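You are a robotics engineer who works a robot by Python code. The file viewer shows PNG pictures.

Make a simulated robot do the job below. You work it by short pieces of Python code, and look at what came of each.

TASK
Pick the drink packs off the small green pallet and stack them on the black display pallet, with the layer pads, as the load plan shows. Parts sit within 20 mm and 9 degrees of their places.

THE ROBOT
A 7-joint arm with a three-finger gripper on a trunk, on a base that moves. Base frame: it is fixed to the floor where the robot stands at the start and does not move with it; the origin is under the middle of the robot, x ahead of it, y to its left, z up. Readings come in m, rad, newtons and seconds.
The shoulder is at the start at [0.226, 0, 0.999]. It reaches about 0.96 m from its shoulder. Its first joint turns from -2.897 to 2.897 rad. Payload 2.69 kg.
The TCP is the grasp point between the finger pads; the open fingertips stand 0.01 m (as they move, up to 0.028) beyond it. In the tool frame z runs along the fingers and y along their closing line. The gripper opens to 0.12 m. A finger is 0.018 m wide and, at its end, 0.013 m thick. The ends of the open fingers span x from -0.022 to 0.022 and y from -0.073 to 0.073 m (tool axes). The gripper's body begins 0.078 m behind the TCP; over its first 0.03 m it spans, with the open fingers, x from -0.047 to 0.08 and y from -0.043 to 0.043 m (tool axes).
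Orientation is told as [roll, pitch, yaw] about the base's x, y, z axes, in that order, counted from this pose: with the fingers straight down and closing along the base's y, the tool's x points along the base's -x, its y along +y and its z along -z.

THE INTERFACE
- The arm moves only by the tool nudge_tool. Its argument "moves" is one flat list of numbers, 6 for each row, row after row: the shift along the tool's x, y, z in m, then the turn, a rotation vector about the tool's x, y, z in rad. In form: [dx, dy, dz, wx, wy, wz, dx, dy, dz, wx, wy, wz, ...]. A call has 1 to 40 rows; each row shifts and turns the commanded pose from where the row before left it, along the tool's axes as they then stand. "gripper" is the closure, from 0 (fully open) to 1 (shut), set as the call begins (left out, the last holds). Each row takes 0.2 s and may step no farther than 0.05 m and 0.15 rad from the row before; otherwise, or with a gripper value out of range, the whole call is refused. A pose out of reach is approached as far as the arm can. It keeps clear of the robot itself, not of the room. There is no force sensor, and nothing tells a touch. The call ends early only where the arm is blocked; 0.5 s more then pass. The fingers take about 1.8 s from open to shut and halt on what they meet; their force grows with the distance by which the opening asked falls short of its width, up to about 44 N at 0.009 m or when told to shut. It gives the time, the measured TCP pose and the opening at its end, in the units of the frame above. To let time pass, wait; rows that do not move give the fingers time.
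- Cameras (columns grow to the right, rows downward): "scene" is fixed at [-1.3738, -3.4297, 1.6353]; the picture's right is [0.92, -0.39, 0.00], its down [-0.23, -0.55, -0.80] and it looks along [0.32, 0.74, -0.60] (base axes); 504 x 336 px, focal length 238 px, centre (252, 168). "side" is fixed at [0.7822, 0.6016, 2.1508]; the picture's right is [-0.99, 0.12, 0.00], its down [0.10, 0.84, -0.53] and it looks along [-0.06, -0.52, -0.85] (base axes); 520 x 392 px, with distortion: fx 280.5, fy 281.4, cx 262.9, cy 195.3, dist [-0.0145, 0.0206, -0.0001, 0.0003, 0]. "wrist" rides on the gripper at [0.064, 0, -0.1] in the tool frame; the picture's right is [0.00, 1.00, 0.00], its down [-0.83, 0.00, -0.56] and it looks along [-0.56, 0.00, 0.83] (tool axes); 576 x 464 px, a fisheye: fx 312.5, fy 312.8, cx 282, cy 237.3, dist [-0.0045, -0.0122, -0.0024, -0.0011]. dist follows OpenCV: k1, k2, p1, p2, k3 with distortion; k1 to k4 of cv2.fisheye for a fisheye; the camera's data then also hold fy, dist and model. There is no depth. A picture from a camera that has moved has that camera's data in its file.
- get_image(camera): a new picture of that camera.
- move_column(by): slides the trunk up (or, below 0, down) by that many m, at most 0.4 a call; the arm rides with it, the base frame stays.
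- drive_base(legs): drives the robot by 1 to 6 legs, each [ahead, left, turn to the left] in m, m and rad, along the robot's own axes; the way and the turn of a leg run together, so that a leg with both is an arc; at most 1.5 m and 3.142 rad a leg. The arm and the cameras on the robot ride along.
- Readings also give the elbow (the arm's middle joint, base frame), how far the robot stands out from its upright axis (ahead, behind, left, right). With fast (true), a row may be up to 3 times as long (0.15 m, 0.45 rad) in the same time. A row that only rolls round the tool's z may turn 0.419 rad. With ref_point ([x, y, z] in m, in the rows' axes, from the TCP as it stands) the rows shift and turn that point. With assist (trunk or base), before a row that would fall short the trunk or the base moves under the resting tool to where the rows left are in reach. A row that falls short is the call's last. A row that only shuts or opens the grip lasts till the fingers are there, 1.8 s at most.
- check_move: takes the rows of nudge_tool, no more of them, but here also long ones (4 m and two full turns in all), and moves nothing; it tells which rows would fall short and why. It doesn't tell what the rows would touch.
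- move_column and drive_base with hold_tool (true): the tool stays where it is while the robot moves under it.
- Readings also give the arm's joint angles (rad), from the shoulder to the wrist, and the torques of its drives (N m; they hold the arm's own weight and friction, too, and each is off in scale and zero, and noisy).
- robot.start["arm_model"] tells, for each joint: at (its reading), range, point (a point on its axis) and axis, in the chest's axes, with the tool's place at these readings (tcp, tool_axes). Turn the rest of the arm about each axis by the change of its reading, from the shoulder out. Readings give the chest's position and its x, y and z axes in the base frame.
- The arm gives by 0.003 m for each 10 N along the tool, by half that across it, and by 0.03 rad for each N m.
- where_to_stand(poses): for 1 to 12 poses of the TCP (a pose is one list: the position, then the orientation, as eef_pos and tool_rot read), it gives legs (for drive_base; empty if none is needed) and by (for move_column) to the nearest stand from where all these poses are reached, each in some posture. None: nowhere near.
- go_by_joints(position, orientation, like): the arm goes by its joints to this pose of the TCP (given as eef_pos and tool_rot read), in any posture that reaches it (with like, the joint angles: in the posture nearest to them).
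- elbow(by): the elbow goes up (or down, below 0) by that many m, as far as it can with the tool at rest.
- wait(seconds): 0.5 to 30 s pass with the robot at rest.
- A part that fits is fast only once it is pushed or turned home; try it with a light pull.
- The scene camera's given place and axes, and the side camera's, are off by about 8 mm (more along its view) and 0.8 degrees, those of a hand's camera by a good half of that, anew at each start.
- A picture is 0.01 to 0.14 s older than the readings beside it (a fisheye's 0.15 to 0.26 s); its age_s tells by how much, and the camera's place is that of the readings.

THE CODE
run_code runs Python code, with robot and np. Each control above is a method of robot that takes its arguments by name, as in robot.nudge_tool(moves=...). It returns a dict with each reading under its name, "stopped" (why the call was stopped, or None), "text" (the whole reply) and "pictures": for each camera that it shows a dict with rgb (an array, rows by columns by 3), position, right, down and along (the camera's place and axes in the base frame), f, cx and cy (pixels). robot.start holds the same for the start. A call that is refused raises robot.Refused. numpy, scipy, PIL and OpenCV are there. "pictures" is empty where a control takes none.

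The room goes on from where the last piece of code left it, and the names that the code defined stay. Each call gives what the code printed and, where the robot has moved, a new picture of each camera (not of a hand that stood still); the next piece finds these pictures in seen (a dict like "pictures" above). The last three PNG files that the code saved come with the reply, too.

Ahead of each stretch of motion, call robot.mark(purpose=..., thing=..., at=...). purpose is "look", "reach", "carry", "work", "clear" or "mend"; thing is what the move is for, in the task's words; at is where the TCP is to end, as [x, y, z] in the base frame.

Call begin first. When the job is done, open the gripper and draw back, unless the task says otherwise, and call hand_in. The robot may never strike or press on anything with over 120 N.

Request:
begin()

```text
The code runs in /workdir/runs/start0.
t: 0.0
eef_pos: [0.5312, 0.3031, 1.0181]
tool_rot: [-0.001, -0.003, -0.002]
finger_gap: 0.1198
joint angles: [-1.784, 1.944, 1.175, 1.812, -2.046, -1.834, -0.168]
joint torques: [2.06, 20.86, -7.99, -3.41, 0.11, 0.08, -0.02]
elbow: [0.1881, 0.3288, 1.1439]
trunk travel left (down, up): [-0.576, 0.037]
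robot x, y, heading: [0.0011, -0.0025, -0.0]
stands out: [0.579, 0.306, 0.398, 0.306]
chest position: [0.1256, 0.0003, 0.999]
chest axes: [[1.0, 0.0, 0.0], [0.0, 1.0, 0.0], [0.0, 0.0, 1.0]]
at 0 s; pictures: scene, wrist, side
```

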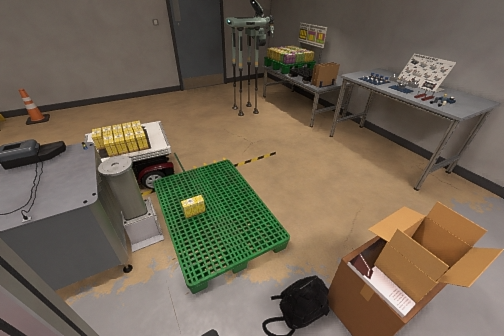

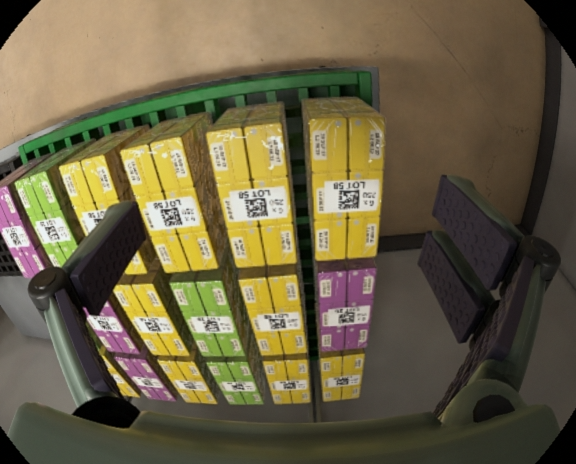

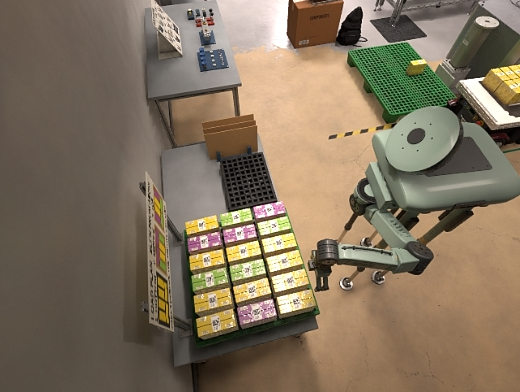

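```python
from PIL import Image
import cv2, json
print(robot.start.keys())
for k,v in robot.start.items():
    if k!='pictures': print(k, v)
P=robot.start['pictures']
for c,p in P.items():
    print(c,{k:(v if k!='rgb' else v.shape) for k,v in p.items()})
def save(img,name,box=None,s=1):
    im=Image.fromarray(img)
    if box: im=im.crop(box)
    im=im.resize((int(im.width*s),int(im.height*s)),Image.LANCZOS)
    im.save(name)
save(P['side']['rgb'],'a.png',(130,90,340,370),4.5)
save(P['scene']['rgb'],'b.png',(210,0,370,130),7)
save(P['wrist']['rgb'],'c.png',None,2)
```

```text
dict_keys(['stopped', 'text', 't', 'eef_pos', 'tool_rot', 'finger_gap', 'joint angles', 'joint torques', 'elbow', 'trunk travel left (down, up)', 'robot x, y, heading', 'stands out', 'chest position', 'chest axes', 'pictures', 'arm_model'])
stopped None
text t: 0.0
eef_pos: [0.5312, 0.3031, 1.0181]
tool_rot: [-0.001, -0.003, -0.002]
finger_gap: 0.1198
joint angles: [-1.784, 1.944, 1.175, 1.812, -2.046, -1.834, -0.168]
joint torques: [2.06, 20.86, -7.99, -3.41, 0.11, 0.08, -0.02]
elbow: [0.1881, 0.3288, 1.1439]
trunk travel left (down, up): [-0.576, 0.037]
robot x, y, heading: [0.0011, -0.0025, -0.0]
stands out: [0.579, 0.306, 0.398, 0.306]
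chest position: [0.1256, 0.0003, 0.999]
chest axes: [[1.0, 0.0, 0.0], [0.0, 1.0, 0.0], [0.0, 0.0, 1.0]]
t 0.0
eef_pos [0.5312, 0.3031, 1.0181]
tool_rot [-0.001, -0.003, -0.002]
finger_gap 0.1198
joint angles [-1.784, 1.944, 1.175, 1.812, -2.046, -1.834, -0.168]
joint torques [2.06, 20.86, -7.99, -3.41, 0.11, 0.08, -0.02]
elbow [0.1881, 0.3288, 1.1439]
trunk travel left (down, up) [-0.576, 0.037]
robot x, y, heading [0.0011, -0.0025, -0.0]
stands out [0.579, 0.306, 0.398, 0.306]
chest position [0.1256, 0.0003, 0.999]
chest axes [[1.0, 0.0, 0.0], [0.0, 1.0, 0.0], [0.0, 0.0, 1.0]]
arm_model {'at': [-1.78373, 1.94465, 1.17391, 1.81095, -2.045, -1.83504, -0.16825], 'range': [[-2.86234, 2.86234], [-1.15192, 2.16421], [-2.56563, 2.56563], [0.03491, 2.56563], [-2.86234, 2.86234], [-2.00713, 2.00713], [-3.00197, 3.00197]], 'point': [[0.1, 0.0, 0.1], [0.1, 0.0, 0.0], [0.0788, 0.0983, 0.0394], [0.062, 0.3296, 0.1442], [0.1727, 0.3427, 0.19], [0.4056, 0.3032, 0.2543], [0.4057, 0.3031, 0.1843]], 'axis': [[0.0, 0.0, -1.0], [0.9774, 0.2113, 0.0], [-0.1967, 0.9099, 0.3652], [0.3067, 0.4109, -0.8585], [0.9513, -0.1612, 0.2627], [-0.1672, -0.9859, 0.0002], [0.0015, -0.0005, -1.0]], 'slides': [False, False, False, False, False, False, False], 'tcp': [0.4059, 0.3031, 0.0189], 'tool_axes': [[-1.0, -0.0003, -0.0015], [-0.0003, 1.0, -0.0005], [0.0015, -0.0005, -1.0]]}
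scene {'position': array([-1.3738, -3.4297,  1.6353]), 'right': array([ 0.9197, -0.3926,  0.    ]), 'down': array([-0.234 , -0.5483, -0.8028]), 'along': array([ 0.3152,  0.7384, -0.5962]), 'f': 238.5, 'cx': 252.0, 'cy': 168.0, 'age_s': 0.111, 'rgb': (336, 504, 3)}
wrist {'position': array([0.4681, 0.3025, 1.1177]), 'right': array([-0.0054,  1.    , -0.0022]), 'down': array([0.831 , 0.0057, 0.5562]), 'along': array([ 0.5562,  0.0011, -0.831 ]), 'f': 312.5, 'cx': 282.0, 'cy': 237.3, 'fy': 312.8, 'dist': array([-0.0045, -0.0122, -0.0024, -0.0011]), 'model': 'fisheye', 'age_s': 0.22, 'rgb': (464, 576, 3)}
side {'position': array([0.7822, 0.6016, 2.1508]), 'right': array([-0.9929,  0.1187,  0.    ]), 'down': array([ 0.1008,  0.8437, -0.5272]), 'along': array([-0.0626, -0.5235, -0.8497]), 'f': 280.5, 'cx': 262.9, 'cy': 195.3, 'fy': 281.4, 'dist': array([-0.0145,  0.0206, -0.0001,  0.0003,  0.    ]), 'model': 'radial', 'age_s': 0.108, 'rgb': (392, 520, 3)}
at 0 s; pictures: a.png, b.png, c.png
```

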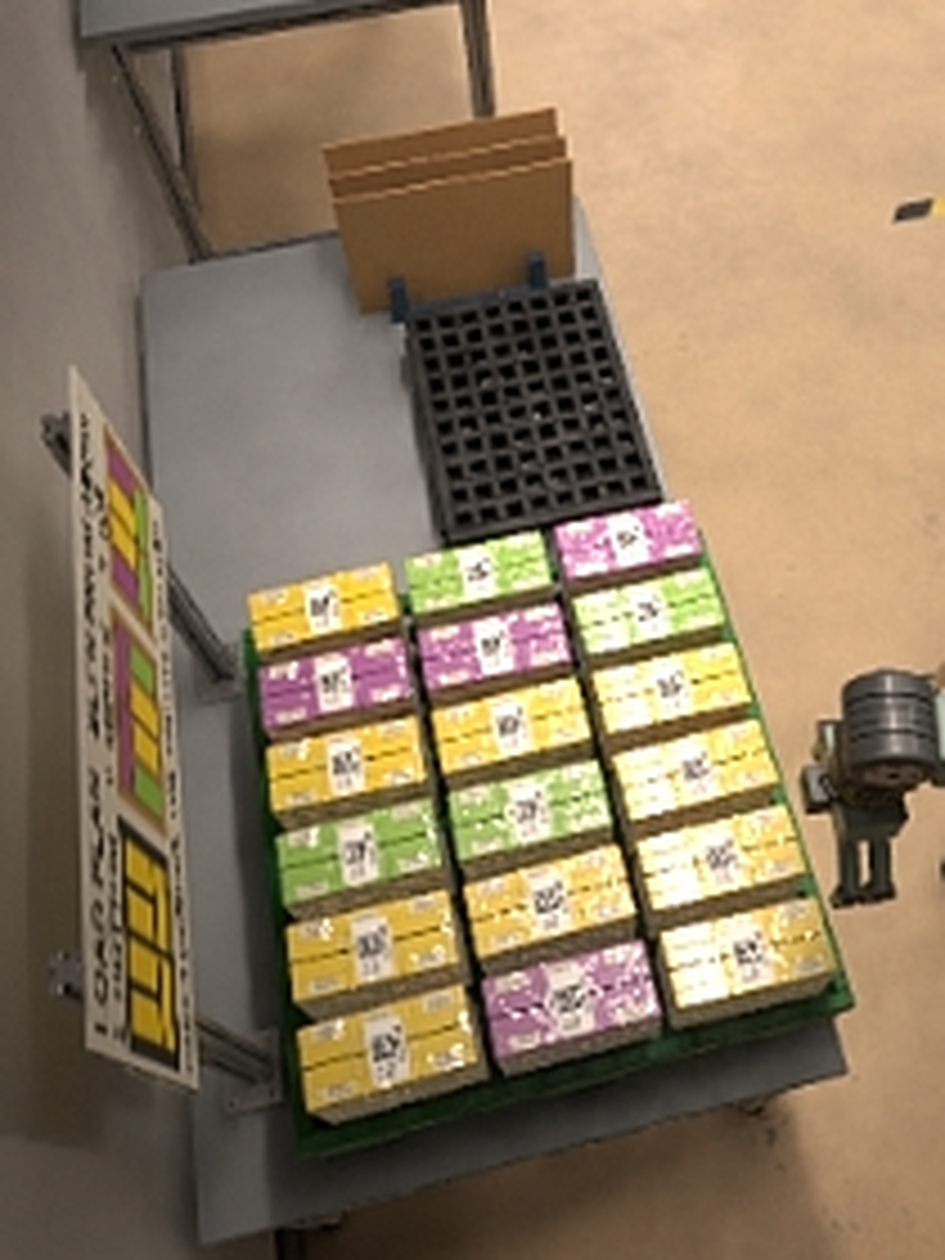

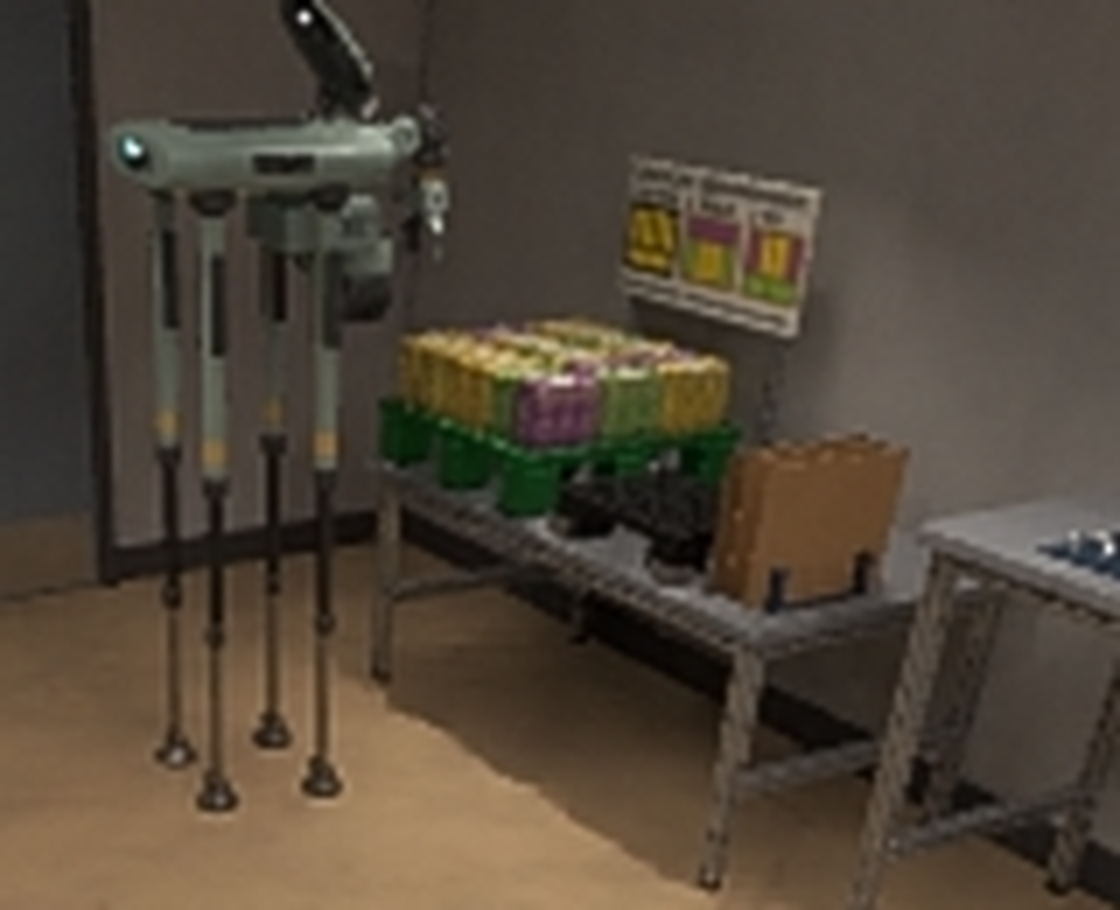

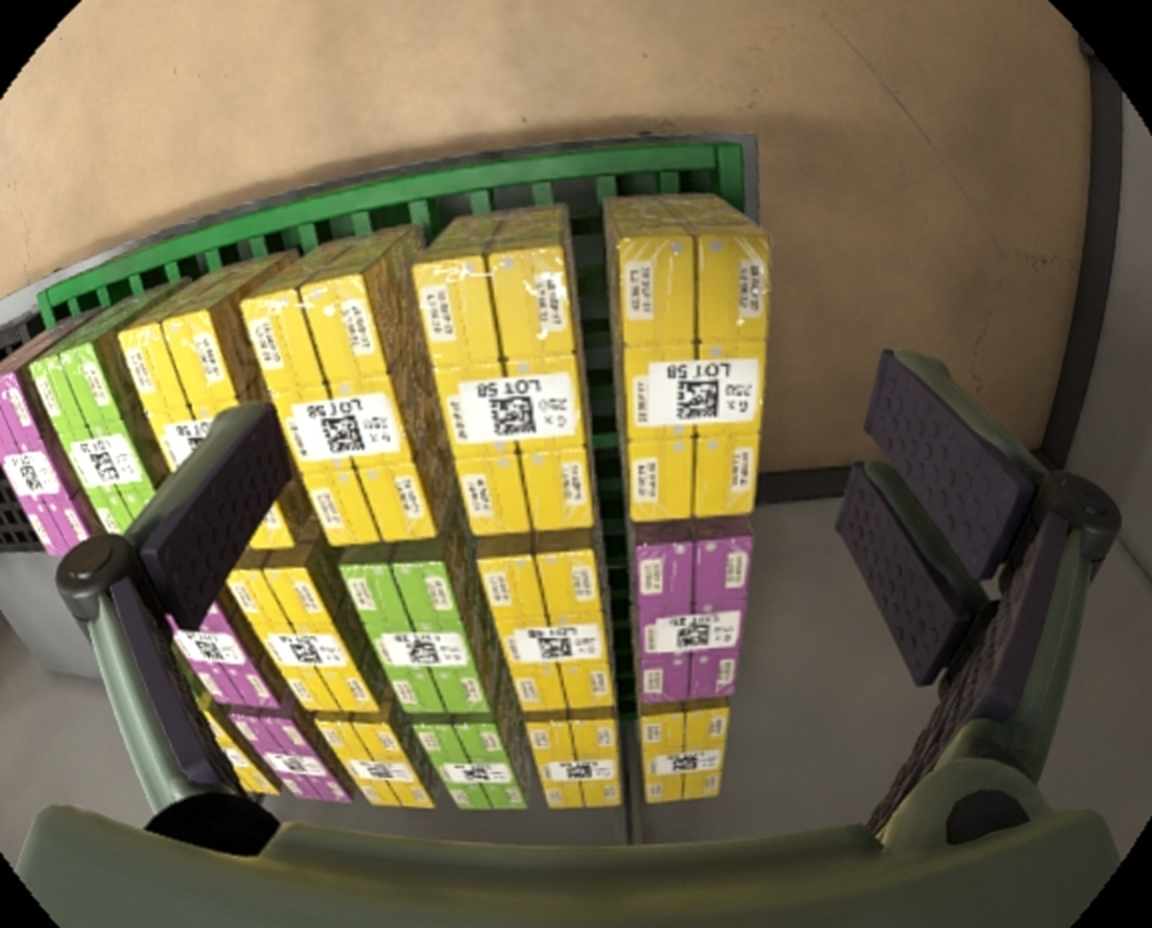

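```python
import time
def grab(cam,n=1):
    ims=[];p=None
    for i in range(n):
        r=robot.get_image(camera=cam); p=r['pictures'][cam]; ims.append(p['rgb'].astype(float))
    p=dict(p); p['rgb']=np.clip(np.mean(ims,0),0,255).astype(np.uint8); p['sd']=np.std(ims,0).mean()
    return p
S0=grab('side',6); C0=grab('scene',6); W0=grab('wrist',2)
print(S0['sd'],C0['sd'],W0['sd'])
def Rcam(p): return np.array([p['right'],p['down'],p['along']])
def proj(p,X):
    X=np.atleast_2d(np.asarray(X,float)); Xc=(X-p['position'])@Rcam(p).T
    fx=p['f'];fy=p.get('fy',fx)
    m=p.get('model')
    if m=='fisheye':
        r=np.hypot(Xc[:,0],Xc[:,1]); th=np.arctan2(r,Xc[:,2]); k=p['dist']
        td=th*(1+k[0]*th**2+k[1]*th**4+k[2]*th**6+k[3]*th**8); s=td/np.maximum(r,1e-12)
        x=Xc[:,0]*s;y=Xc[:,1]*s
    else:
        x=Xc[:,0]/Xc[:,2];y=Xc[:,1]/Xc[:,2]
        if m=='radial':
            k1,k2,p1,p2,k3=p['dist']; r2=x*x+y*y; g=1+k1*r2+k2*r2*r2+k3*r2**3
            x,y=x*g+2*p1*x*y+p2*(r2+2*x*x), y*g+p1*(r2+2*y*y)+2*p2*x*y
    return np.stack([fx*x+p['cx'],fy*y+p['cy']],1)
def ray(p,uv):
    uv=np.atleast_2d(np.asarray(uv,float)); fx=p['f'];fy=p.get('fy',fx); m=p.get('model')
    x=(uv[:,0]-p['cx'])/fx;y=(uv[:,1]-p['cy'])/fy
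    if m=='fisheye':
        td=np.hypot(x,y); th=td.copy(); k=p['dist']
        for i in range(20): th=td/(1+k[0]*th**2+k[1]*th**4+k[2]*th**6+k[3]*th**8)
        s=np.sin(th)/np.maximum(td,1e-12); d=np.stack([x*s,y*s,np.cos(th)],1)
    else:
        if m=='radial':
            K=np.array([[fx,0,p['cx']],[0,fy,p['cy']],[0,0,1.]])
            q=cv2.undistortPoints(uv.reshape(-1,1,2),K,np.array(p['dist'])).reshape(-1,2); x,y=q[:,0],q[:,1]
        d=np.stack([x,y,np.ones_like(x)],1); d/=np.linalg.norm(d,axis=1)[:,None]
    return d@Rcam(p)
def onz(p,uv,z):
    d=ray(p,uv); t=(z-p['position'][2])/d[:,2]; return p['position']+d*t[:,None]
def tri(obs):
    A=np.zeros((3,3));b=np.zeros(3)
    for p,uv in obs:
        d=ray(p,uv)[0]; M=np.eye(3)-np.outer(d,d); A+=M;b+=M@p['position']
    X=np.linalg.solve(A,b)
    return X,[np.round(proj(p,X)[0]-uv,1) for p,uv in obs]
def a2s(u,v): return (130+u/4.5-0.5,90+v/4.5-0.5)
def b2s(u,v): return (210+u/7-0.5,v/7-0.5)
np.set_printoptions(precision=4,suppress=True,linewidth=160)
# plan corners
for n,a,b in [('TL',(87,1047),(634,155)),('TR',(72,367),(823,188)),('BL',(198,1089),(620,292)),('BR',(160,515),(797,337)),
  ('pad top far-left',(556,108),(765,452)),('pad top far wall',(324,149),(908,448)),('table near corner', (583,197),(755,632))]:
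    print(n,tri([(S0,a2s(*a)),(C0,b2s(*b))]))
# pack tops: wrist vs side
for n,a,w in [('p00',(750,955),(700,398)),('p01',(720,860),(513,413)),('p02',(695,768),(342,432)),('p10',(567,1000),(693,633)),('p20',(387,1050),(686,762)),('p05',(627,540),(32,478)),('p24',(333,683),(293,763))]:
    print(n,tri([(S0,a2s(*a)),(W0,(w[0]/2-.5,w[1]/2-.5))]))
```

```text
0.7365205585989439 0.6628758087626895 2.5135745929118776
TL (array([1.1179, 0.436 , 1.2307]), [array([-2.4, -1.3]), array([-0.5,  0.2])])
TR (array([ 1.1962, -0.1636,  1.2133]), [array([-2.5, -2. ]), array([-0.8,  0.6])])
BL (array([1.1183, 0.433 , 0.9481]), [array([-1.4, -0.8]), array([-0.4,  0.1])])
BR (array([ 1.1943, -0.1624,  0.9357]), [array([-1.6, -1.2]), array([-0.6,  0.4])])
pad top far-left (array([ 0.6768, -0.7974,  0.8885]), [array([0.3, 0.3]), array([ 0.2, -0.1])])
pad top far wall (array([ 1.0148, -0.7853,  0.8616]), [array([0.1, 0.1]), array([ 0., -0.])])
table near corner (array([ 0.6318, -0.9043,  0.5981]), [array([-0.1, -0. ]), array([-0.,  0.])])
p00 (array([0.6043, 0.3674, 0.8471]), [array([0.3, 0.3]), array([-1.6,  1.1])])
p01 (array([0.6175, 0.2729, 0.8404]), [array([0.3, 0.8]), array([-3.5,  1.3])])
p02 (array([0.6291, 0.1753, 0.8367]), [array([0. , 1.3]), array([-5.7,  0.4])])
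p10 (array([0.7873, 0.3875, 0.836 ]), [array([0.5, 0.8]), array([-2.6,  1.2])])
p20 (array([0.9641, 0.4104, 0.8363]), [array([0.2, 0.5]), array([-1.2,  0.5])])
p05 (array([ 0.6672, -0.118 ,  0.8247]), [array([-0.6,  0.8]), array([-2.7, -1.2])])
p24 (array([1.0151, 0.025 , 0.8285]), [array([-0.1,  0.7]), array([-1.6,  0.1])])
at 0 s; pictures: none, as the robot has not moved
```

```python
def rect(img,pts,name,W=1200,H=600):
    src=np.float32(pts); dst=np.float32([[0,0],[W,0],[W,H],[0,H]])
    M=cv2.getPerspectiveTransform(src,dst)
    o=cv2.warpPerspective(img,M,(W,H),flags=cv2.INTER_CUBIC); return o
o1=rect(S0['rgb'],[a2s(87,1047),a2s(72,367),a2s(160,515),a2s(198,1089)],'')
o2=rect(C0['rgb'],[b2s(634,155),b2s(823,188),b2s(797,337),b2s(620,292)],'')
Image.fromarray(np.vstack([o1,o2])).save('a.png')
def ortho(p,z,x0,x1,y0,y1,res=0.001):
    # image: up = +x, left=+y
    xs=np.arange(x1,x0,-res); ys=np.arange(y1,y0,-res)
    X,Y=np.meshgrid(xs,ys,indexing='ij')
    uv=proj(p,np.stack([X.ravel(),Y.ravel(),np.full(X.size,z)],1)).astype(np.float32)
    return cv2.remap(p['rgb'],uv[:,0].reshape(X.shape),uv[:,1].reshape(X.shape),cv2.INTER_CUBIC)
Image.fromarray(ortho(S0,0.835,0.4,1.3,-1.0,0.6,0.00125)).save('b.png')
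```

```text
at 0 s; pictures: a.png, b.png
```

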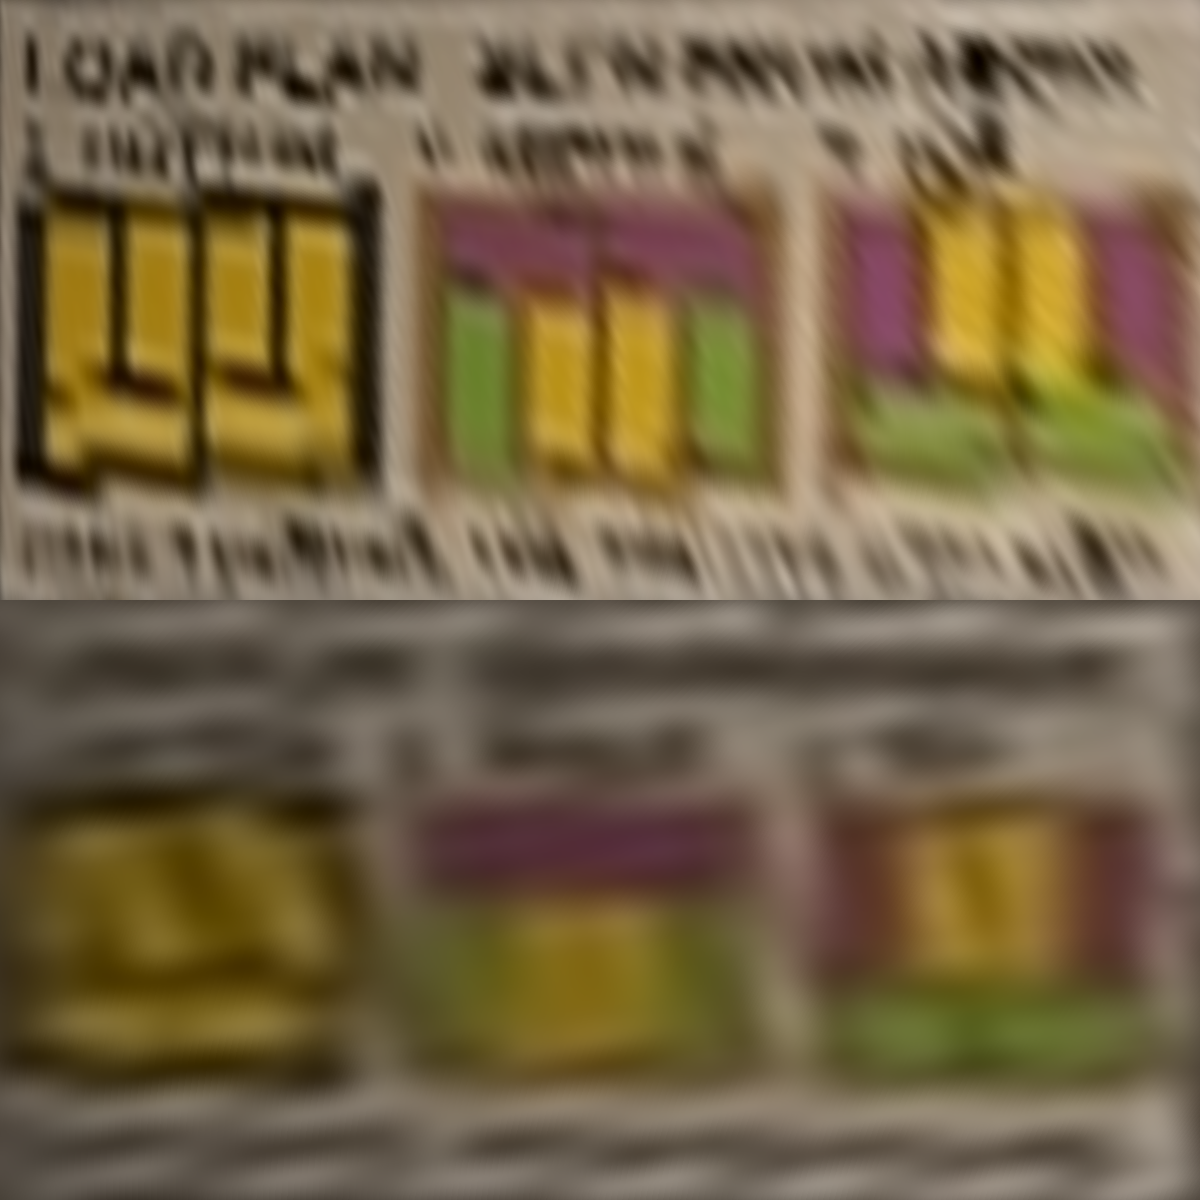

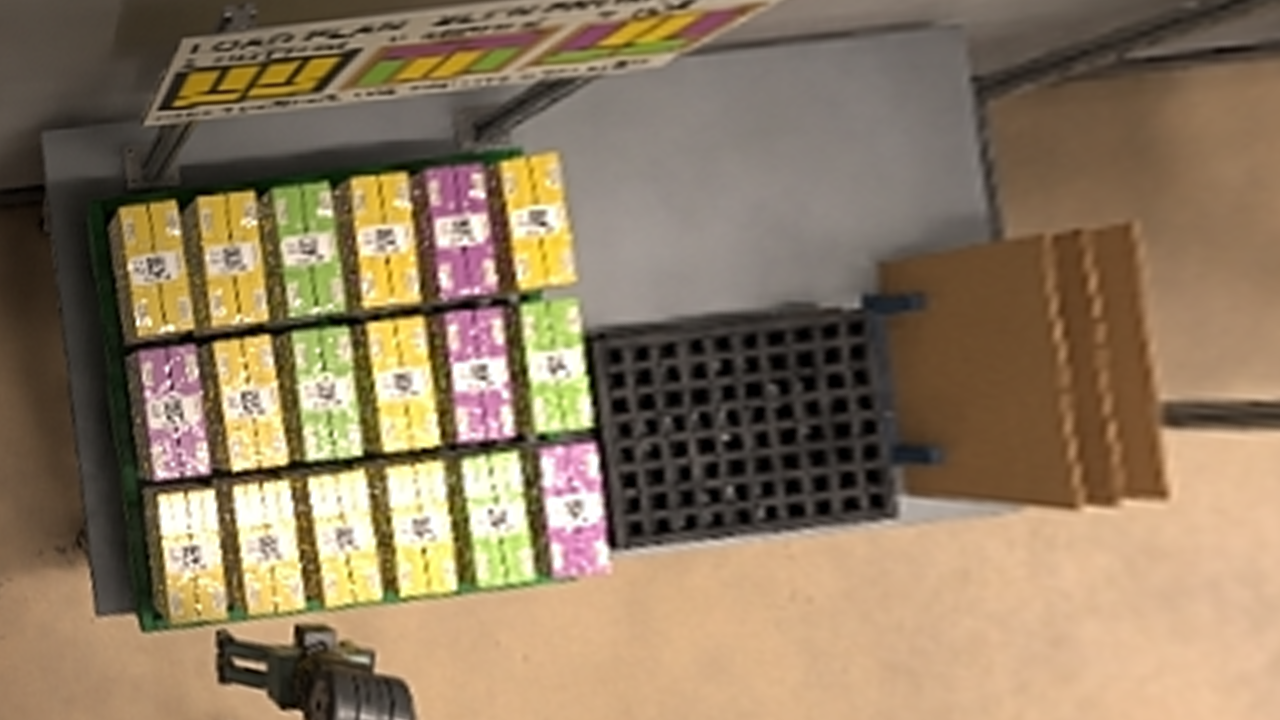

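```python
for f in [(175,757),(217,802),(272,740),(322,785)]: print('foot',onz(C0,b2s(*f),0.02))
for f in [(346,285),(378,276),(366,243)]: print('foot side',onz(S0,f,0.02))
for n,a in [('table front-left',(848,1070)),('table front-right',(583,197)),('table back right',(142,272)),('table back left',(200,1245))]:
    print(n,onz(S0,a2s(*a),0.60))
print('green FL',tri([(S0,a2s(853,1005)),(W0,(742/2,143/2))]))
print('green FR',tri([(S0,a2s(705,530)),(W0,(38/2,293/2))]))
for z in (0.66,0.70):
  for n,a in [('blk FL',(661,497)),('blk FR',(597,280)),('blk BR',(407,318)),('blk BL',(447,535))]:
    print(z,n,onz(S0,a2s(*a),z))
save(S0['rgb'],'a.png',(290,80,520,320),4.5)
save(S0['rgb'],'b.png',(190,100,290,220),9)
save(C0['rgb'],'c.png',(260,35,345,95),13)
```

```text
foot [[-0.1124  0.2936  0.02  ]]
foot [[-0.1126  0.0033  0.02  ]]
foot [[0.1487 0.3004 0.02  ]]
foot [[ 0.1521 -0.0036  0.02  ]]
foot side [[0.1019 0.1436 0.02  ]]
foot side [[-0.1582  0.1074  0.02  ]]
foot side [[-0.1502 -0.1619  0.02  ]]
table front-left [[0.4849 0.4553 0.6   ]]
table front-right [[ 0.6317 -0.9022  0.6   ]]
table back right [[ 1.355  -0.8242  0.6   ]]
table back left [[1.199  0.5385 0.6   ]]
green FL (array([0.4876, 0.4085, 0.7293]), [array([0.7, 0.2]), array([-1.4,  2.2])])
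green FR (array([ 0.5524, -0.1959,  0.6845]), [array([-1. ,  0.9]), array([-2.9, -2.1])])
0.66 blk FL [[ 0.5934 -0.2735  0.66  ]]
0.66 blk FR [[ 0.6354 -0.6688  0.66  ]]
0.66 blk BR [[ 0.9286 -0.6291  0.66  ]]
0.66 blk BL [[ 0.8892 -0.2488  0.66  ]]
0.7 blk FL [[ 0.5985 -0.25    0.7   ]]
0.7 blk FR [[ 0.6394 -0.6347  0.7   ]]
0.7 blk BR [[ 0.9246 -0.5961  0.7   ]]
0.7 blk BL [[ 0.8863 -0.2259  0.7   ]]
at 0 s; pictures: a.png, b.png, c.png
```

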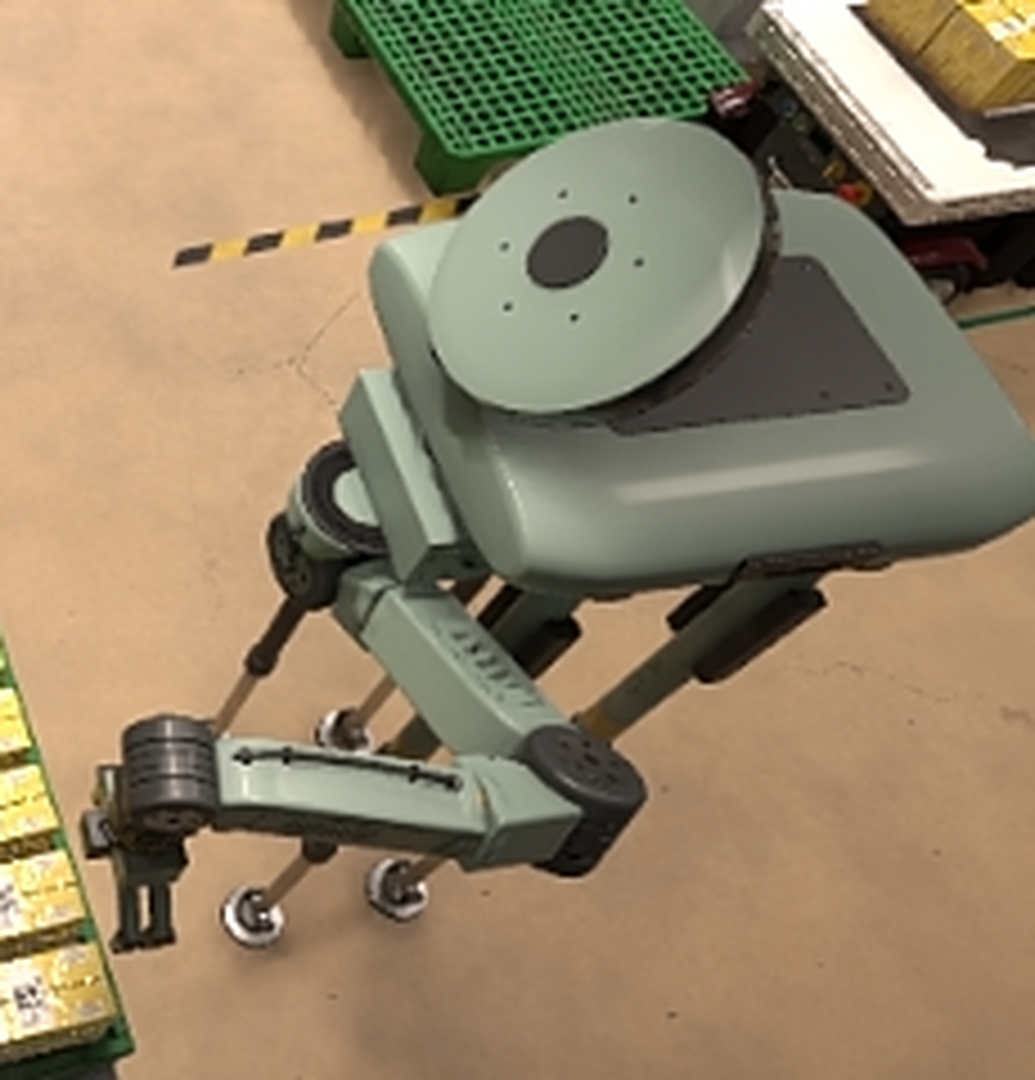

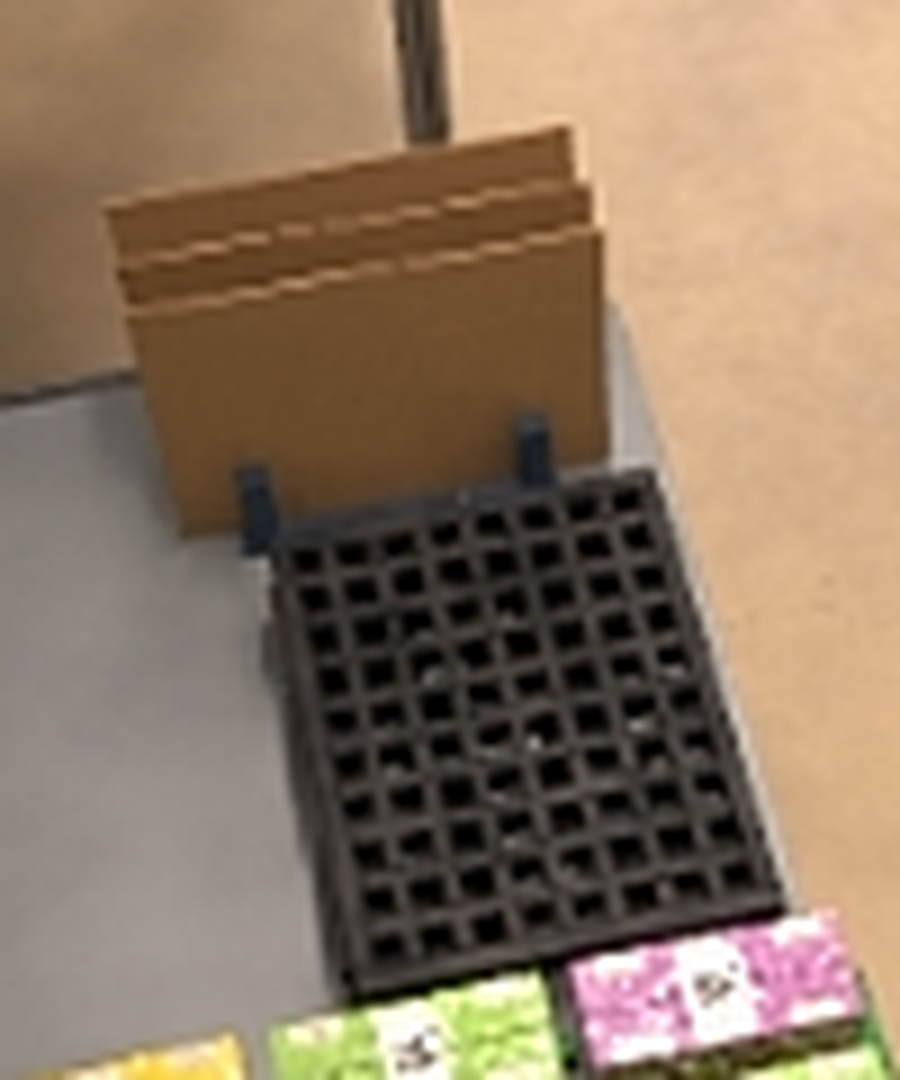

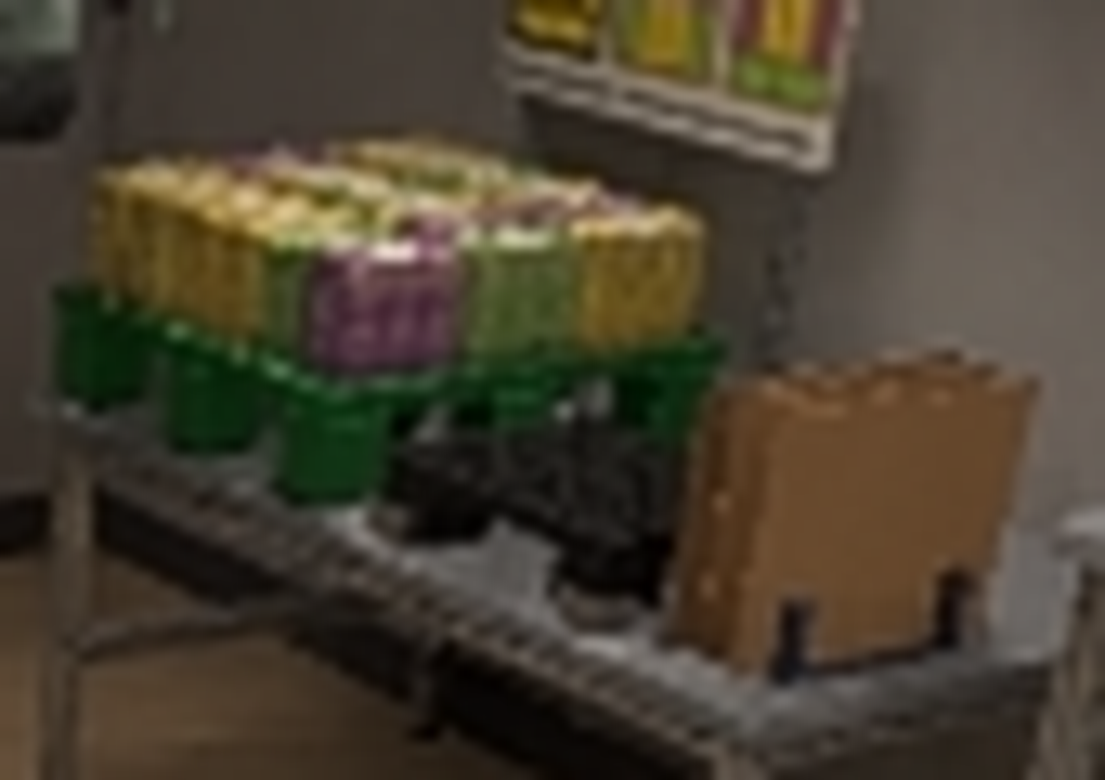

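```python
from scipy.spatial.transform import Rotation as Rot
from scipy.optimize import least_squares
AM=robot.start['arm_model']; q0=np.array(AM['at']); QR=np.array(AM['range'])
PT=np.array(AM['point']);AX=np.array(AM['axis']); AX/=np.linalg.norm(AX,axis=1)[:,None]
R0=np.diag([-1.,1,-1])
def rpy2R(r): return Rot.from_euler('xyz',r).as_matrix()@R0
def R2rpy(R): return Rot.from_matrix(R@R0.T).as_euler('xyz')
def fk(q,full=False):
    R=np.eye(3);t=np.zeros(3);pts=[];axs=[]
    for i in range(7):
        pts.append(R@PT[i]+t);axs.append(R@AX[i])
        Ri=Rot.from_rotvec(AX[i]*(q[i]-q0[i])).as_matrix(); ti=PT[i]-Ri@PT[i]
        t=R@ti+t;R=R@Ri
    p=R@np.array(AM['tcp'])+t; Rt=R@np.array(AM['tool_axes']).T
    return (p,Rt,np.array(pts),np.array(axs)) if full else (p,Rt)
print(fk(np.zeros(7),True))
print(rpy2R(robot.start['tool_rot']), np.array(AM['tool_axes']).T)
yaw=0.11
poses=[[0.964,0.41,0.81,0,0,yaw],[0.964,0.41,0.98,0,0,yaw],[1.025,-0.07,0.81,0,0,yaw],[0.604,0.367,0.81,0,0,yaw],[0.667,-0.12,0.81,0,0,yaw],[0.84,-0.57,0.79,0,0,yaw],[0.84,-0.57,1.2,0,0,yaw],[0.68,-0.53,1.12,0,0,yaw+1.57],[0.85,-0.74,0.85,0,0,yaw],[0.85,-0.76,1.0,0,0,yaw]]
print(robot.where_to_stand(poses=poses)['text'])
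```

```text
(array([ 0.0998, -0.    , -0.9555]), array([[-1.    , -0.    , -0.    ],
       [-0.    ,  1.    , -0.0001],
       [ 0.    , -0.0001, -1.    ]]), array([[ 0.1   ,  0.    ,  0.1   ],
       [ 0.1   ,  0.    ,  0.    ],
       [ 0.1   , -0.    , -0.108 ],
       [ 0.1352,  0.    , -0.36  ],
       [ 0.0999,  0.    , -0.4753],
       [ 0.0999, -0.    , -0.7201],
       [ 0.0999, -0.0001, -0.7901]]), array([[ 0.    ,  0.    , -1.    ],
       [-0.    , -1.    ,  0.    ],
       [-0.    , -0.    , -1.    ],
       [ 0.    , -1.    , -0.    ],
       [ 0.    ,  0.    , -1.    ],
       [-0.    , -1.    ,  0.0001],
       [-0.    , -0.0001, -1.    ]]))
[[-1.     0.002  0.003]
 [ 0.002  1.    -0.001]
 [-0.003 -0.001 -1.   ]] [[-1.     -0.0003  0.0015]
 [-0.0003  1.     -0.0005]
 [-0.0015 -0.0005 -1.    ]]
legs: None
by: None
at 0 s; pictures: scene, wrist, side
```

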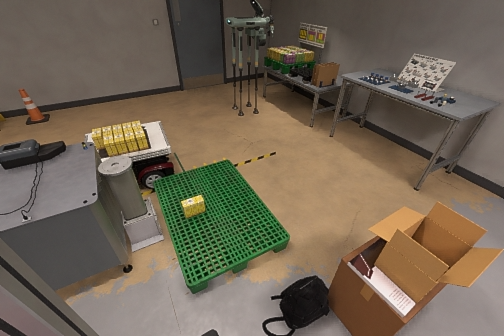

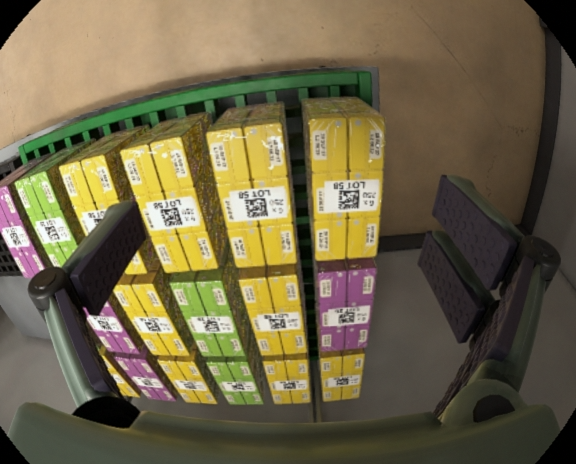

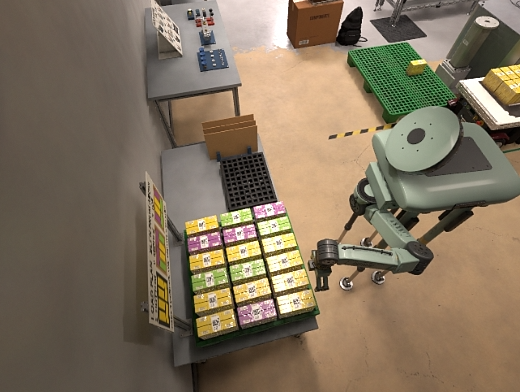

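```python
from scipy.spatial.transform import Slerp
class St: pass
st=St()
st.p=np.array(robot.start['chest position'])+np.array(AM['tcp']); st.p=np.array(robot.start['eef_pos']); st.R=rpy2R([0,0,0]); st.last=robot.start
def make_path(wps,p0=None,R0_=None,acc=0.022,wmax=0.14):
    """wps: list of dict(p,R,r blend radius,v max step for the segment leading to it). returns poses per row"""
    p0=st.p if p0 is None else p0; Rs=st.R if R0_ is None else R0_
    Ps=[np.array(p0,float)]+[np.array(w['p'],float) for w in wps]
    RR=[Rs]
    for w in wps: RR.append(w.get('R',RR[-1]) if w.get('R') is not None else RR[-1])
    n=len(wps); L=[np.linalg.norm(Ps[i+1]-Ps[i]) for i in range(n)]
    sl=[Slerp([0,1],Rot.from_matrix([RR[i],RR[i+1]])) for i in range(n)]
    fa=[0]*n;fb=[1]*n
    for i in range(n-1):
        r=wps[i].get('r',0.03)
        fb[i]=1-min(r/max(L[i],1e-6),0.5 if i>0 else 0.9); fa[i+1]=min(r/max(L[i+1],1e-6),0.5 if i+1<n-1 else 0.9)
    P=[];Q=[];V=[]
    for i in range(n):
        v=wps[i].get('v',0.048)
        for t in np.linspace(fa[i],fb[i],60):
            P.append(Ps[i]+(Ps[i+1]-Ps[i])*t);Q.append(sl[i](t));V.append(v)
        if i<n-1:
            a=Ps[i]+(Ps[i+1]-Ps[i])*fb[i]; b=Ps[i+1]; c=Ps[i+1]+(Ps[i+2]-Ps[i+1])*fa[i+1]
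            Rb=Rot.from_matrix(RR[i+1]); ra=(Rb.inv()*sl[i](fb[i])).as_rotvec(); rc=(Rb.inv()*sl[i+1](fa[i+1])).as_rotvec()
            v2=wps[i+1].get('v',0.048)
            for t in np.linspace(0,1,30)[1:-1]:
                P.append((1-t)**2*a+2*t*(1-t)*b+t*t*c); Q.append(Rb*Rot.from_rotvec((1-t)**2*ra+t*t*rc)); V.append(v+(v2-v)*t)
    P=np.array(P);Q=Rot.concatenate(Q);V=np.array(V)
    dp=np.linalg.norm(np.diff(P,axis=0),axis=1); dr=(Q[:-1].inv()*Q[1:]).magnitude()
    ds=np.maximum(np.maximum(dp,dr*0.048/wmax),1e-9); s=np.r_[0,np.cumsum(ds)]
    v=V.copy(); v[0]=min(v[0],0.006); v[-1]=min(v[-1],0.004)
    for i in range(1,len(v)): v[i]=min(v[i],np.sqrt(v[i-1]**2+2*acc*ds[i-1]))
    for i in range(len(v)-2,-1,-1): v[i]=min(v[i],np.sqrt(v[i+1]**2+2*acc*ds[i]))
    T=np.r_[0,np.cumsum(ds/(0.5*(v[:-1]+v[1:])))]
    N=max(1,int(np.ceil(T[-1]))); ts=np.linspace(0,T[-1],N+1)[1:]
    keep=np.r_[True,np.diff(T)>1e-12]
    Pi=np.stack([np.interp(ts,T,P[:,k]) for k in range(3)],1); Qi=Slerp(T[keep],Q[np.where(keep)[0]])(np.minimum(ts,T[keep][-1])).as_matrix()
    return list(zip(Pi,Qi))
def rows_of(poses,p0=None,R0_=None):
    p=st.p if p0 is None else p0; R=st.R if R0_ is None else R0_; out=[]
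    for pp,RR in poses:
        out.append(np.r_[R.T@(pp-p),Rot.from_matrix(R.T@RR).as_rotvec()]); p,R=pp,RR
    return np.array(out)
def brief(r):
    e=np.array(r['eef_pos']); 
    print('t',r['t'],'tcp',e,'err mm',np.round((e-st.p)*1000,1),'rot',r['tool_rot'],'roterr',np.round(Rot.from_matrix(rpy2R(r['tool_rot'])@st.R.T).as_rotvec(),3),'gap',r['finger_gap'],'stop',r['stopped'])
    print('   q',r['joint angles'],'elbow',r['elbow'],'chest',r['chest position'],'tau',r['joint torques'])
def check(wps,**k):
    rows=rows_of(make_path(wps,**k))
    if len(rows)>40: rows=rows_of(make_path(wps,**k)[1::2]+[make_path(wps,**k)[-1]])
    return robot.check_move(moves=[float(x) for x in rows.ravel()])
def go(wps,grip=None,quiet=False,assist=None,**k):
    poses=make_path(wps,**k)
    for i in range(0,len(poses),40):
        ch=poses[i:i+40]; rows=rows_of(ch)
        kw={} if grip is None else {'gripper':float(grip)}
        if assist: kw['assist']=assist
        r=robot.nudge_tool(moves=[float(x) for x in rows.ravel()],**kw)
        st.p,st.R=ch[-1]; st.last=r
        if r['stopped']:
            print('STOPPED',r['text']); raise RuntimeError('stopped')
    if not quiet: brief(r)
    return r
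W=lambda p,R=None,**k: dict(p=np.array(p,float),R=R,**k)
wp=[W([0.69,0.24,1.09],rpy2R([0,-0.85,-0.15]))]
print(len(make_path(wp))); c=check(wp); print(c['text'])
```

```text
8
every row is in reach
at 0 s; pictures: scene, wrist, side
```

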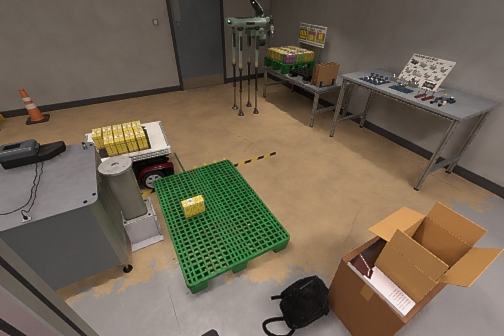

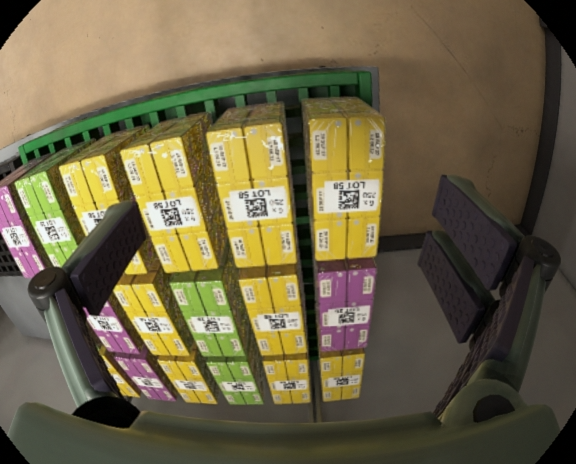

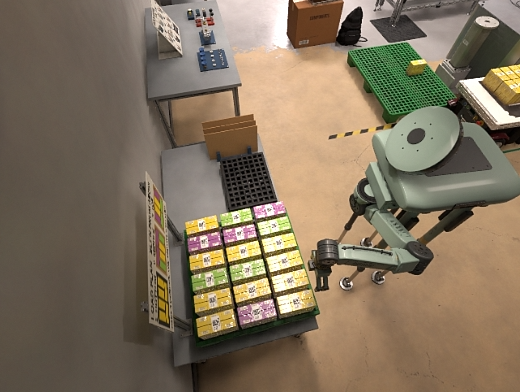

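```python
robot.mark(purpose='look',thing='load plan',at=[0.69,0.24,1.09])
r=go(wp)
W1=grab('wrist',4); S1=grab('side',3)
Image.fromarray(W1['rgb'][::-1,::-1]).resize((1152,928),Image.LANCZOS).save('a.png')
print({k:v for k,v in W1.items() if k!='rgb'})
```

```text
t 2.1 tcp [0.6912 0.2399 1.0897] err mm [ 1.2 -0.1 -0.3] rot [0.003, -0.854, -0.155] roterr [ 0.001 -0.004 -0.003] gap 0.1198 stop None
   q [-1.691, 1.705, 0.983, 1.946, -1.758, -1.218, -0.222] elbow [0.2144, 0.3547, 1.0682] chest [0.1256, 0.0003, 0.9994] tau [1.83, 20.57, -8.53, -2.81, 0.57, 1.97, 0.05]
{'position': array([0.5738, 0.2583, 1.1071]), 'right': array([ 0.1489,  0.9889, -0.0029]), 'down': array([ 0.126 , -0.0161,  0.9919]), 'along': array([ 0.9808, -0.148 , -0.127 ]), 'f': 312.5, 'cx': 282.0, 'cy': 237.3, 'fy': 312.8, 'dist': array([-0.0045, -0.0122, -0.0024, -0.0011]), 'model': 'fisheye', 'age_s': 0.21, 'sd': np.float64(3.8262081357554987)}
at 2 s; pictures: scene, wrist, side, a.png
```

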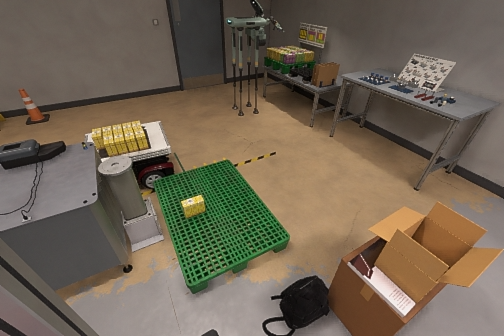

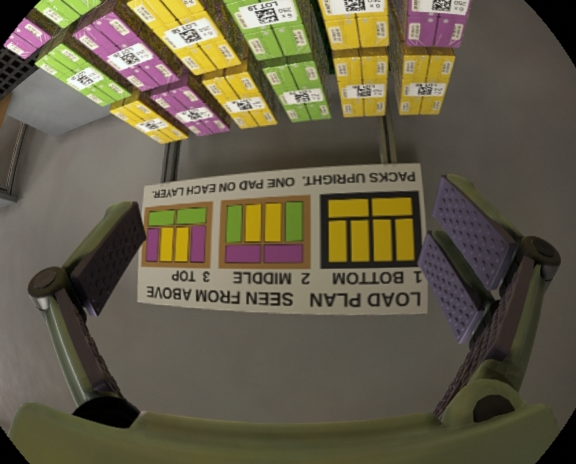

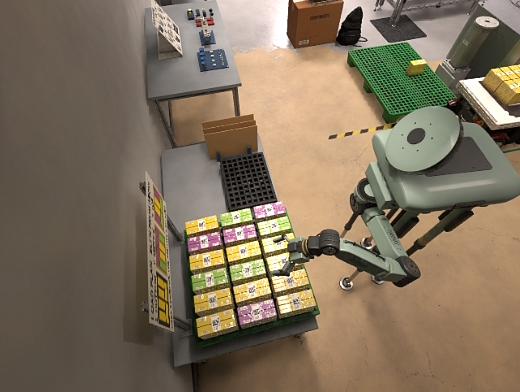

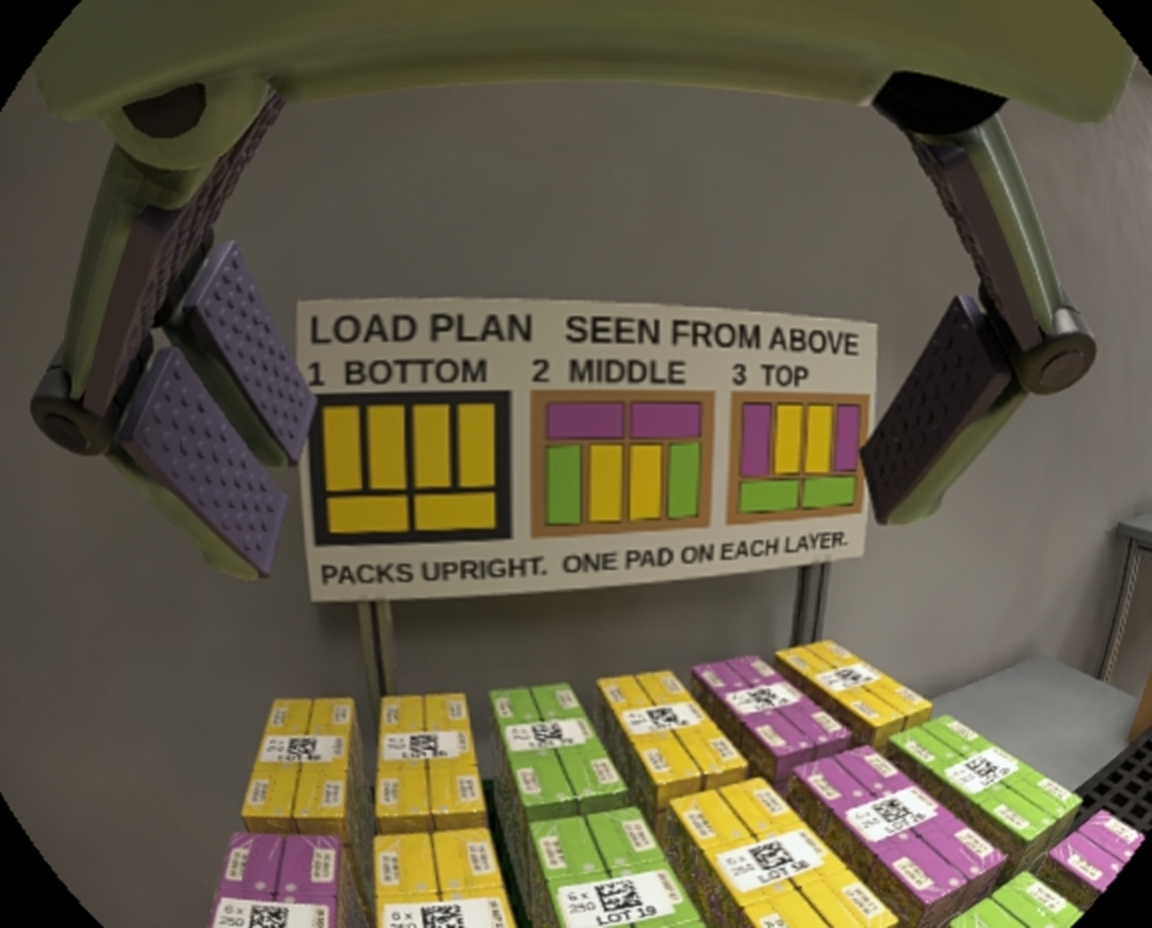

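```python
def plane_img(p,o,ex,ey,w,h,res):
    a=np.arange(0,w,res);b=np.arange(0,h,res); A,B=np.meshgrid(a,b)
    X=o+A.ravel()[:,None]*ex+B.ravel()[:,None]*ey
    uv=proj(p,X).astype(np.float32)
    return cv2.remap(p['rgb'],uv[:,0].reshape(A.shape),uv[:,1].reshape(A.shape),cv2.INTER_CUBIC)
f1=lambda u,v:(575-(u/2-.25),463-(v/2-.25))
cs=[f1(297,302),f1(878,323),f1(863,556),f1(311,601)]
for c,a in zip(cs,[(87,1047),(72,367),(160,515),(198,1089)]): print(tri([(W1,c),(S0,a2s(*a))]))
# undistort to pinhole, then homography
d=ray(W1,cs)@Rcam(W1).T; n=d[:,:2]/d[:,2:]
Wd,Hd=1500,700
H=cv2.getPerspectiveTransform(np.float32([[0,0],[Wd,0],[Wd,Hd],[0,Hd]]),np.float32(n))
U,V=np.meshgrid(np.arange(Wd),np.arange(Hd)); q=np.stack([U.ravel(),V.ravel(),np.ones(U.size)],1)@H.T; q/=q[:,2:]
uv=proj(W1,W1['position']+q@Rcam(W1)).astype(np.float32)
PL=cv2.remap(W1['rgb'],uv[:,0].reshape(U.shape),uv[:,1].reshape(U.shape),cv2.INTER_CUBIC)
Image.fromarray(PL).save('a.png')
Image.fromarray(ortho(W0,0.835,0.48,1.15,-0.2,0.5,0.0006)).save('b.png')
Image.fromarray(ortho(W1,0.835,0.48,1.15,-0.2,0.5,0.0006)).save('c.png')
```

```text
(array([1.1285, 0.4346, 1.1762]), [array([-1.9,  0.6]), array([0.3, 1.1])])
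(array([ 1.2014, -0.1841,  1.1736]), [array([ 0.2, -0. ]), array([ 0.1, -0.1])])
(array([ 1.2002, -0.1805,  0.8923]), [array([-0.4,  0.2]), array([-0.1,  0.2])])
(array([1.1239, 0.4338, 0.8999]), [array([-2.1,  0.8]), array([0.5, 1. ])])
at 2 s; pictures: a.png, b.png, c.png
```

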